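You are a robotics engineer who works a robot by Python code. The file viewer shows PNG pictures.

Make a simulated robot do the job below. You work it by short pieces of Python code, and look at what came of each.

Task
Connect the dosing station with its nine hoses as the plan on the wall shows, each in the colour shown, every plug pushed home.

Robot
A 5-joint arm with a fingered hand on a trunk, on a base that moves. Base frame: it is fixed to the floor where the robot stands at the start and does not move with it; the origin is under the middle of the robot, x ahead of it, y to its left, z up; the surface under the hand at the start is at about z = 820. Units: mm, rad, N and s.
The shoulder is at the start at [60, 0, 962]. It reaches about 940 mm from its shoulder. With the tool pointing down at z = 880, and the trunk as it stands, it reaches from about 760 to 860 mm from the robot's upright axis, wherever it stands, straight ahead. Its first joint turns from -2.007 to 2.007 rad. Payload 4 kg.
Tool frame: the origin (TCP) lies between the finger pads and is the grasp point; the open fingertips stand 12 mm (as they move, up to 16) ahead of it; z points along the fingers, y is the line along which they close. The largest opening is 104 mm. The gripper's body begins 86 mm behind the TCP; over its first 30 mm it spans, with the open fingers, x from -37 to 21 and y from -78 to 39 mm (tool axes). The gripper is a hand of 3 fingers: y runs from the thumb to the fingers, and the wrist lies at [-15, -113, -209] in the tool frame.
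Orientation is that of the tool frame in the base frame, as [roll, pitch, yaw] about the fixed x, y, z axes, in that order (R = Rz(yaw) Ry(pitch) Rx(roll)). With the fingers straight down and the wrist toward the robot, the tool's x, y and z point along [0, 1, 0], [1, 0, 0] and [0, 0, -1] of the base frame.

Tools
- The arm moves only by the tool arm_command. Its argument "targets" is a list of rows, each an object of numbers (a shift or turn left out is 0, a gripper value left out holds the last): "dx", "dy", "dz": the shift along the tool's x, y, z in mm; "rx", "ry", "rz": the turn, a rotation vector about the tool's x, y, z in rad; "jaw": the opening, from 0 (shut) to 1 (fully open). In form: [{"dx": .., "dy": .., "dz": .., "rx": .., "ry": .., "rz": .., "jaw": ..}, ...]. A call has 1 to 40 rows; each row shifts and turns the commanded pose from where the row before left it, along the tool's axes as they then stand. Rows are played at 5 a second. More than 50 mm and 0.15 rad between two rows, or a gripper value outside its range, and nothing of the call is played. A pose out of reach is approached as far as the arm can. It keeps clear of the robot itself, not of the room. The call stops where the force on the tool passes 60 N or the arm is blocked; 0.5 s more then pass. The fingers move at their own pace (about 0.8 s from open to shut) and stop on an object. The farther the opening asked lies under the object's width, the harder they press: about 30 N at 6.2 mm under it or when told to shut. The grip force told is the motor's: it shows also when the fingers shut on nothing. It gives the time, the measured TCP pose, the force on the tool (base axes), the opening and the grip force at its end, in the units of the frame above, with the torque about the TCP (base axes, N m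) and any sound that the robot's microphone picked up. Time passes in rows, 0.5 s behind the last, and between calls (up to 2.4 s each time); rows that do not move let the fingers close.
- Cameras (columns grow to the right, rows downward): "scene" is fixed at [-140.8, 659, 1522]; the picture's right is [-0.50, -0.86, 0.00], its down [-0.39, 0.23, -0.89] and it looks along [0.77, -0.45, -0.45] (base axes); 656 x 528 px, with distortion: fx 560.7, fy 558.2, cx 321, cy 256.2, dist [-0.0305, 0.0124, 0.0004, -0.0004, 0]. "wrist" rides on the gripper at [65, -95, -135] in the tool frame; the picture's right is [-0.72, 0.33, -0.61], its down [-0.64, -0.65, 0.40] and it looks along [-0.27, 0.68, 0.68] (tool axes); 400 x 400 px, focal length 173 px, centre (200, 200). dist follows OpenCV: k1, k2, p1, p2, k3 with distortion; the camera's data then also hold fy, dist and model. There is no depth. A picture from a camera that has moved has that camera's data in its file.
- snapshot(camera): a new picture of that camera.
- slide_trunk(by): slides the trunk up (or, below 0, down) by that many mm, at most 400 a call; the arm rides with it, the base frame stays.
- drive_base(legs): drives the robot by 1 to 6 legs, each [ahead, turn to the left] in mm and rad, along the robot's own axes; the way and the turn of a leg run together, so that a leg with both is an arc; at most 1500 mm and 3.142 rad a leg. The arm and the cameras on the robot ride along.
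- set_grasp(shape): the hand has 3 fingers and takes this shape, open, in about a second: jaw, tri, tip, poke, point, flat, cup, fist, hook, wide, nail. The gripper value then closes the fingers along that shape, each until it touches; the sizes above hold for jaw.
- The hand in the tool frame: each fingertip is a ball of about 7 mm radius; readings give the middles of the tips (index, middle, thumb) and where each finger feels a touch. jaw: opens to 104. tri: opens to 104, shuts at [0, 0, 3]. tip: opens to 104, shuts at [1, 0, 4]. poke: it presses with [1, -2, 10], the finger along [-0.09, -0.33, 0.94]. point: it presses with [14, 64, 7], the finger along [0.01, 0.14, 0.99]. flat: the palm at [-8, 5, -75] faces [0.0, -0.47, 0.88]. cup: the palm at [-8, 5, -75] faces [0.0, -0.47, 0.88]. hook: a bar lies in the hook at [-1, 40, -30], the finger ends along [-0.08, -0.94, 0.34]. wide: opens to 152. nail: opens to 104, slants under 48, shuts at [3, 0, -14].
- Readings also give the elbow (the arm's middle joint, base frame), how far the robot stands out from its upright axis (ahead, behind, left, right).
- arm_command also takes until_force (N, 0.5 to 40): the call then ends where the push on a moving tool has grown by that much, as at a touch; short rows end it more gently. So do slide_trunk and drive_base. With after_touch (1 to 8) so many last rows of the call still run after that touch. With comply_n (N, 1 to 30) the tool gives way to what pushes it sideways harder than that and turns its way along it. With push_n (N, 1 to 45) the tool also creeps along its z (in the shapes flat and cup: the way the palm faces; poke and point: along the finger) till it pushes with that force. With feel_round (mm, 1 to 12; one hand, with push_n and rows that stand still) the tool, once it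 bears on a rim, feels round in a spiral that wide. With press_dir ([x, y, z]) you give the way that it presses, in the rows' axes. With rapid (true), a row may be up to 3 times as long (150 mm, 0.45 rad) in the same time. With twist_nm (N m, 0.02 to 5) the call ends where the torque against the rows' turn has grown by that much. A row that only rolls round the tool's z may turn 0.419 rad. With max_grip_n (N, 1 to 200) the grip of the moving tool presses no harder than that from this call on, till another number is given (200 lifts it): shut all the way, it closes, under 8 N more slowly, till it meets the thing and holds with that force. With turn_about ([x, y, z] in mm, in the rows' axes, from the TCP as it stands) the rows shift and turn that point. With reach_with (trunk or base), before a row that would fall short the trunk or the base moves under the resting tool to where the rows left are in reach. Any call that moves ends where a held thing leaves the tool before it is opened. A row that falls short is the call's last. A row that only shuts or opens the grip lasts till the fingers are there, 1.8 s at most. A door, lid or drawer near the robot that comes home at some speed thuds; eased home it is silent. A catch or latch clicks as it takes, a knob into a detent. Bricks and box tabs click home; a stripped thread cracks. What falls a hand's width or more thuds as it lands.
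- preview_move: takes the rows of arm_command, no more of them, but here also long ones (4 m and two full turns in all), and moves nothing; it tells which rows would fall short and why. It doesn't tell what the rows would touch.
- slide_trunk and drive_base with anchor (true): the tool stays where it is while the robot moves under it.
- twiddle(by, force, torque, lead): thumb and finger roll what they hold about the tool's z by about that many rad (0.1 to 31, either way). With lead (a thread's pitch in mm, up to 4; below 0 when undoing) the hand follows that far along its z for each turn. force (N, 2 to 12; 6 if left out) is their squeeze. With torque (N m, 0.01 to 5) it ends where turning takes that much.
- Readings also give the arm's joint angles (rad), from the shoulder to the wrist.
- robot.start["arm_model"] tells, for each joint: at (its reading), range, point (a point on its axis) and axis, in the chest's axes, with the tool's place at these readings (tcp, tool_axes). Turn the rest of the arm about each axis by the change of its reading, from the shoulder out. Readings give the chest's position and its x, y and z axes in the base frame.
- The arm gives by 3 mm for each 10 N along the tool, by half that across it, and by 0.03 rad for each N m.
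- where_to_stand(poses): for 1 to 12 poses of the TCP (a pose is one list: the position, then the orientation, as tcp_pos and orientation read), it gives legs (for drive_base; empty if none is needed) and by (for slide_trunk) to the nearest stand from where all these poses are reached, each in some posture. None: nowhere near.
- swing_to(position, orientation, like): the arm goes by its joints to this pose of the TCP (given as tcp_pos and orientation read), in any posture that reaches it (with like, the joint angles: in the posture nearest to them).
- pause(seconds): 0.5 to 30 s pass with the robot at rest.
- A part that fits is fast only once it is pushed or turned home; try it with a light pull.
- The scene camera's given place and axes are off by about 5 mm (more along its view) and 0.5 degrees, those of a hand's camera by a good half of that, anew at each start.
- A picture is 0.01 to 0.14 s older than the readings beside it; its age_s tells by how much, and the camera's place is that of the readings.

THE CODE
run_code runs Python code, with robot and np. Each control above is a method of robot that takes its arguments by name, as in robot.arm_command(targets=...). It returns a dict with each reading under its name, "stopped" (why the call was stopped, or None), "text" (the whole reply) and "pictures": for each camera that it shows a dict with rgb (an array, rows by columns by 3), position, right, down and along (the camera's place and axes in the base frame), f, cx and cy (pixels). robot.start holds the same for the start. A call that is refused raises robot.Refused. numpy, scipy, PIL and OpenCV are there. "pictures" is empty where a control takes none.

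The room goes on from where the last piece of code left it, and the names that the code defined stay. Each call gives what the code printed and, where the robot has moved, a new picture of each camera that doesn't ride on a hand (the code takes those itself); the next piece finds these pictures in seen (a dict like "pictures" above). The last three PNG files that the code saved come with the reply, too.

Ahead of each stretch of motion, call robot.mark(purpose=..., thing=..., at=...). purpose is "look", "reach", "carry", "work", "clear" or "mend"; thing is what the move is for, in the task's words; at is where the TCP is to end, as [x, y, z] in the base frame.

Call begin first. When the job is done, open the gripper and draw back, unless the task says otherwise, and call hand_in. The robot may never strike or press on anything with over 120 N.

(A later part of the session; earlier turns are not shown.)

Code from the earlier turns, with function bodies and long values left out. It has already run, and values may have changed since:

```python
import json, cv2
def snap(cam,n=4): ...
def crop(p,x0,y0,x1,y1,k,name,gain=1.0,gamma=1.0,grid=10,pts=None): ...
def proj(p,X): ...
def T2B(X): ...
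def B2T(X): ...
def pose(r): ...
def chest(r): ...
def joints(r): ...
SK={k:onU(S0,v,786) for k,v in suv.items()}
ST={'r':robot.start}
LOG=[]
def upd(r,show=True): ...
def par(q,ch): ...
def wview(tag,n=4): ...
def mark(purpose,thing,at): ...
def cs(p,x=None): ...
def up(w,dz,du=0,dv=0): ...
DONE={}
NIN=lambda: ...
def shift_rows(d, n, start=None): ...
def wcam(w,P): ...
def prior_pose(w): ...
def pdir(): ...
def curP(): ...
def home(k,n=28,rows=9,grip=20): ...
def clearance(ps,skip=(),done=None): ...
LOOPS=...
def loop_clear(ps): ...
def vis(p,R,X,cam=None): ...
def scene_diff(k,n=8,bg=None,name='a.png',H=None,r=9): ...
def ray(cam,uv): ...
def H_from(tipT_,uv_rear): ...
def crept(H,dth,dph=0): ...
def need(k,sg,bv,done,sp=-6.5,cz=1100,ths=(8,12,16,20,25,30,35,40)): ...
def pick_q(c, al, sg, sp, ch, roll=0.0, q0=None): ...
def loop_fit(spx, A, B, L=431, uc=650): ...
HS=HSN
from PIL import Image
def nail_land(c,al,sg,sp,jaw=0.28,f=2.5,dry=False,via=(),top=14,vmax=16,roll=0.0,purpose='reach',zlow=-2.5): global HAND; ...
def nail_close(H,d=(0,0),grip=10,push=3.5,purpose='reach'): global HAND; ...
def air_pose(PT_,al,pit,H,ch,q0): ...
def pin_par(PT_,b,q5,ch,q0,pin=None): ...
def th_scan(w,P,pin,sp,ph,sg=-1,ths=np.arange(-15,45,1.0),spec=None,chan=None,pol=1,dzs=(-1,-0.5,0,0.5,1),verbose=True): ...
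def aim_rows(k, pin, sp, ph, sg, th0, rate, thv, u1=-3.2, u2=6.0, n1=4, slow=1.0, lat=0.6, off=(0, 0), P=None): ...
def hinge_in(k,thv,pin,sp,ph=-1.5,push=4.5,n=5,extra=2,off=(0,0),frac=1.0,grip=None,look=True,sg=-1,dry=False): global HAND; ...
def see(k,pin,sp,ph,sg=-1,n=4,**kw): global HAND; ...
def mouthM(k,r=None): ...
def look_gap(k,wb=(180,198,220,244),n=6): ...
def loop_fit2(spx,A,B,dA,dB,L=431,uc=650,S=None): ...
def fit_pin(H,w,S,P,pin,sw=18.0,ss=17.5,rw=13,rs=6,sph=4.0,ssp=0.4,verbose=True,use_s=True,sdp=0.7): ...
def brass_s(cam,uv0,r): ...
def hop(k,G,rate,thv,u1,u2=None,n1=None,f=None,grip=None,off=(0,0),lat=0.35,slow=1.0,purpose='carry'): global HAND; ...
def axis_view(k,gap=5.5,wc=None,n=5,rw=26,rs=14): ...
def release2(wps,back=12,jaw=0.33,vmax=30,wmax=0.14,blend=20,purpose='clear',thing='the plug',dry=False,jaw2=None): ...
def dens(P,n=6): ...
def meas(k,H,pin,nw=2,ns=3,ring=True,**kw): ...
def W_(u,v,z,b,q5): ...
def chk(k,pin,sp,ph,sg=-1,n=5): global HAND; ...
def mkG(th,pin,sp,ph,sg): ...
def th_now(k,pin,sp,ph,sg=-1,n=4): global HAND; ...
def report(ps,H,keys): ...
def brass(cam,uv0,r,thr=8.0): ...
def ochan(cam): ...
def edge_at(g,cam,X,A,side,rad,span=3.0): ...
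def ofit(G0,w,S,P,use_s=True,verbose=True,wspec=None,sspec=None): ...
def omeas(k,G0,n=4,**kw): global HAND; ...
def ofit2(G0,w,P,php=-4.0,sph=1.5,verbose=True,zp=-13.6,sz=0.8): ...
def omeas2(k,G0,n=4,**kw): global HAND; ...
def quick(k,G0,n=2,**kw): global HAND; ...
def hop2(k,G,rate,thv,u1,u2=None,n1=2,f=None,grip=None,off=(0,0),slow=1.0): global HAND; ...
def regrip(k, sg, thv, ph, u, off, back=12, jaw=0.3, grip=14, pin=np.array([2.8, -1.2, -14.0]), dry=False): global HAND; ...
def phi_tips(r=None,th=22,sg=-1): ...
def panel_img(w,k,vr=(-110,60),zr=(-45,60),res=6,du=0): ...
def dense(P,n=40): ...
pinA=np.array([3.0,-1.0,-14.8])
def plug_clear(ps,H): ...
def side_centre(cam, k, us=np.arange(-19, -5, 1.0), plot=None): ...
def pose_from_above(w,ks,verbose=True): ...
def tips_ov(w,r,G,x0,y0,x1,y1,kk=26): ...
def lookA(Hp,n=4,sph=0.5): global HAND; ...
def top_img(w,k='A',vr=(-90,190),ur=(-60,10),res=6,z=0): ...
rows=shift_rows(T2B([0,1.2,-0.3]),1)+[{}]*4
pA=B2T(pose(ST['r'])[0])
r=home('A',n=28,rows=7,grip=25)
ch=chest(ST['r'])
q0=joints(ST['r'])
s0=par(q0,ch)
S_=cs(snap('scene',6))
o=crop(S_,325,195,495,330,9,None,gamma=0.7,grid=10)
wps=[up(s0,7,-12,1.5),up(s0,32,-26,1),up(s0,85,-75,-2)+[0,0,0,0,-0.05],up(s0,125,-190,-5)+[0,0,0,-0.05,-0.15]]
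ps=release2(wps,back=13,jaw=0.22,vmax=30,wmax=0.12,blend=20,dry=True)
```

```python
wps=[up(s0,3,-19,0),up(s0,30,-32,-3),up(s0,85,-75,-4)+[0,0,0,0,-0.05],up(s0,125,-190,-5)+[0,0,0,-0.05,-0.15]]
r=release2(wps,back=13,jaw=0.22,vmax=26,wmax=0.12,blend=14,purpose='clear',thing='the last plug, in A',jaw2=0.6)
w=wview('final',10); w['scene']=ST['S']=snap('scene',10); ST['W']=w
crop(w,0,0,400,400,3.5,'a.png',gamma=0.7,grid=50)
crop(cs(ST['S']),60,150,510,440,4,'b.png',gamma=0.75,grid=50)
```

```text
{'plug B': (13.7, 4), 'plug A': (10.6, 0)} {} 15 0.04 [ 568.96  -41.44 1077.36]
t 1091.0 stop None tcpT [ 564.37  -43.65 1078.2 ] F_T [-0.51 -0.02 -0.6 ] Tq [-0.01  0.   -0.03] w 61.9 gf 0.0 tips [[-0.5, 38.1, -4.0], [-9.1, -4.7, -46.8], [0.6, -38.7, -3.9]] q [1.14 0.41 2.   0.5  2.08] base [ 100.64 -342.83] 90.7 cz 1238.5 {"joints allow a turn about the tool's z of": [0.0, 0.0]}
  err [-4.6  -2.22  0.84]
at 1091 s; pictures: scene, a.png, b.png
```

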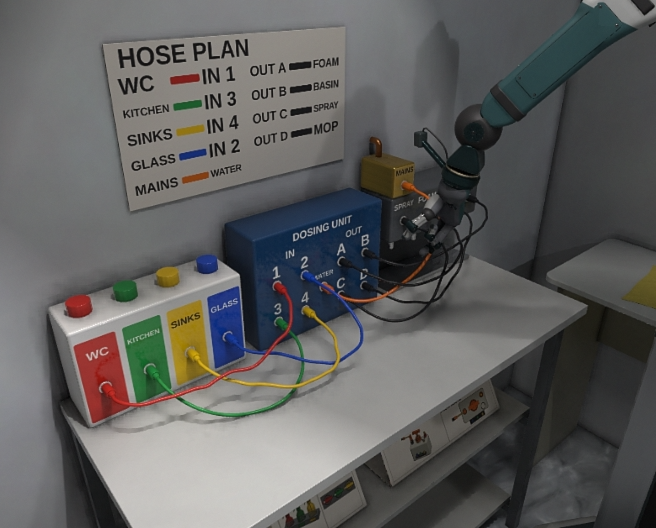

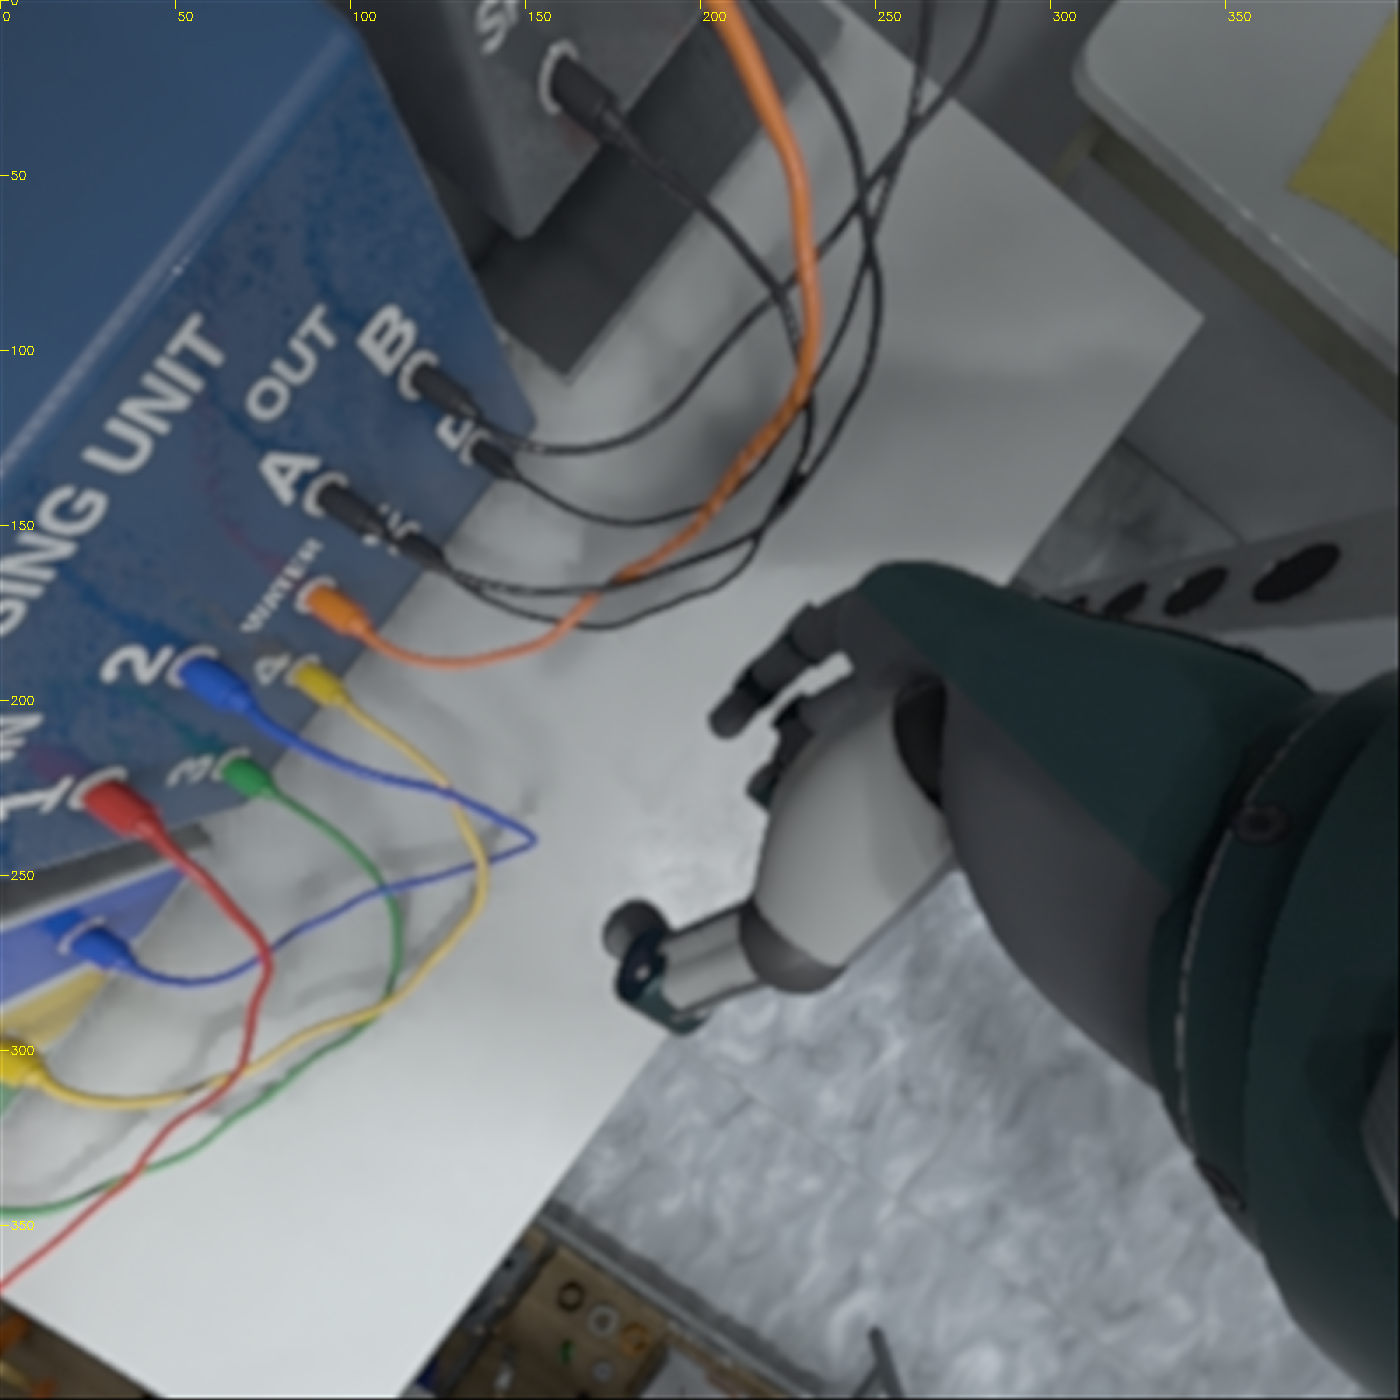

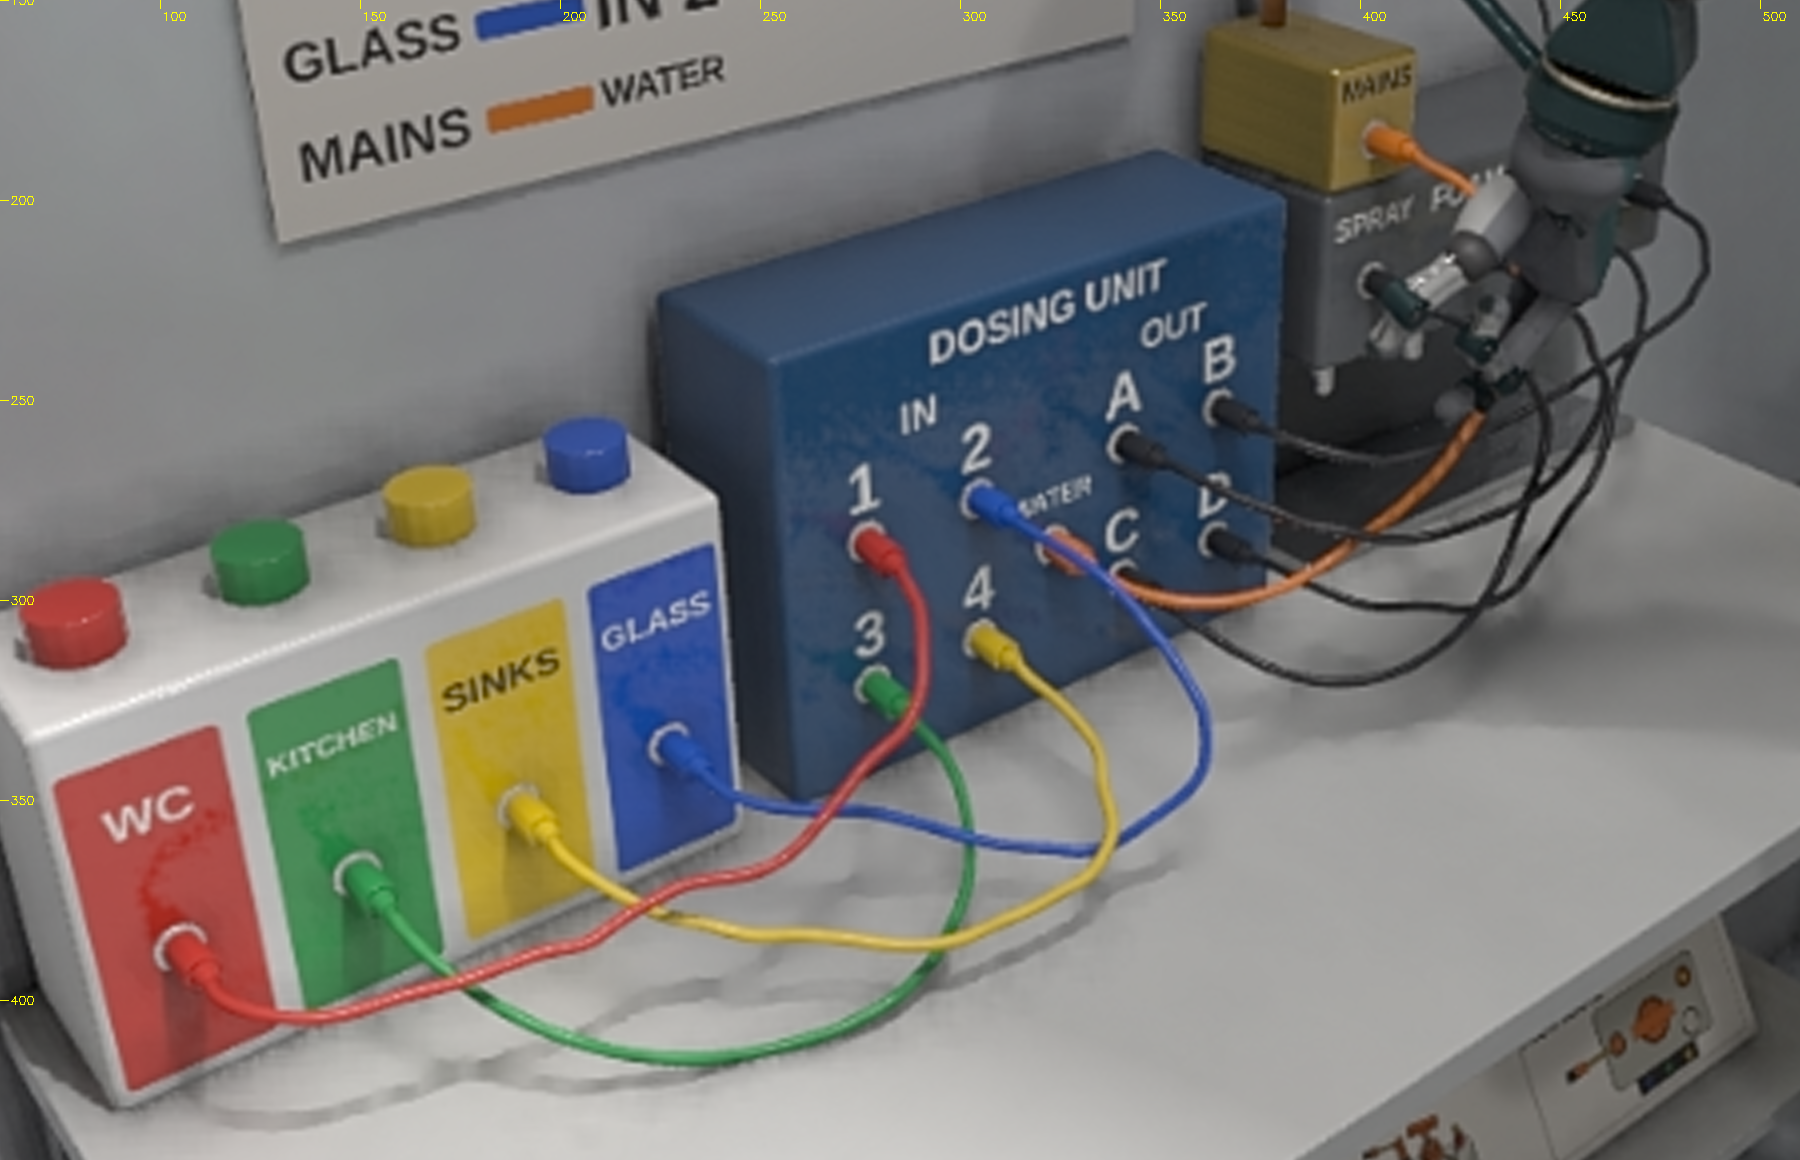

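```python
Sf=cs(ST['S']); wc=wcam(ST['W'],prior_pose(ST['W'])); tiles=[]
for kk in SK:
    cam=S_ if kk in ('SPRAY','FOAM','MOP','BASIN') else wc if kk in ('C','WATER') else Sf
    X=T2B(SK[kk])-NIN()*12; c=proj(cam,X)[0]; rr=12; z=300/(2*rr)
    o=crop(cam,c[0]-rr,c[1]-rr,c[0]+rr,c[1]+rr,z,None,gamma=0.6,grid=0)[:299,:299].copy()
    e1=np.cross(NIN(),[0,0,1.]); e2=np.array([0,0,1.]); t=np.linspace(0,2*np.pi,32)[:,None]; ring=np.cos(t)*e1+np.sin(t)*e2
    P=proj(cam,np.vstack([X+NIN()*12+ring*7.8,X-NIN()*12+ring*7.8])); cv2.polylines(o,[cv2.convexHull(((P-(c-rr))*z).round().astype(np.int32))],True,(0,255,255),1)
    cv2.putText(o,kk,(4,18),0,0.6,(255,255,0),2); tiles.append(o)
Image.fromarray(np.vstack([np.hstack(tiles[i:i+6]) for i in (0,6,12)])).save('a.png')
p,R=pose(ST['r']); X=B2T(p+HS[:,:3]@R.T)
print({kk:round(float((np.linalg.norm(X[:,None]-L[None],axis=2).min(1)-HS[:,3]-2.5).min())) for kk,L in LOOPS.items()},clearance([(p,R)]),len(DONE))
print([(L['t'],L['heard']) for L in LOG if L.get('heard')])
```

```text
{'blue': 182, 'yellow': 257, 'red': 254, 'D-MOP': 237, 'B-BASIN': 164, 'C-SPRAY': 169, 'orange': 105, 'A-FOAM': 130} {} 18
[(41.6, 'snap'), (194.9, 'snap'), (241.8, 'snap'), (305.6, 'snap'), (345.2, 'snap'), (446.7, 'snap'), (470.9, 'thud'), (528.0, 'snap'), (565.8, 'snap'), (594.0, 'thud'), (714.3, 'snap'), (759.9, 'snap'), (829.1, 'snap'), (866.2, 'snap'), (897.6, 'snap'), (931.4, 'snap'), (969.8, 'snap'), (1015.0, 'snap'), (1060.5, 'snap'), (1087.5, 'snap')]
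at 1091 s; pictures: a.png
```

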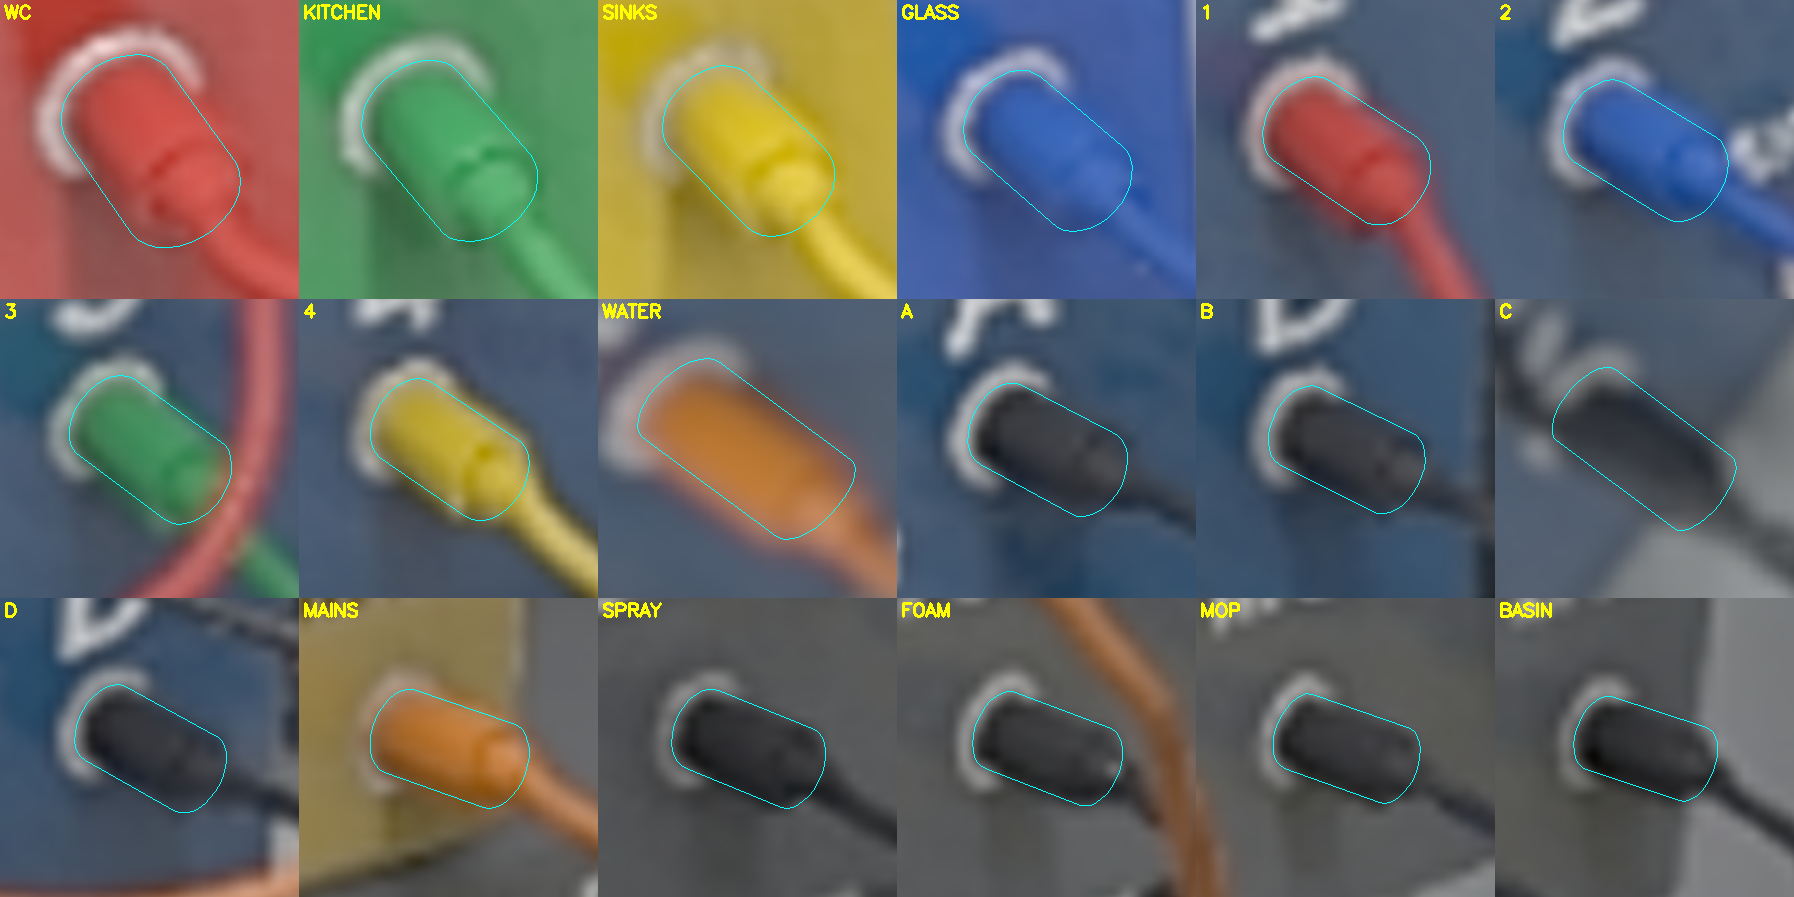

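Request:
hand_in()

```text
Handed in.
```

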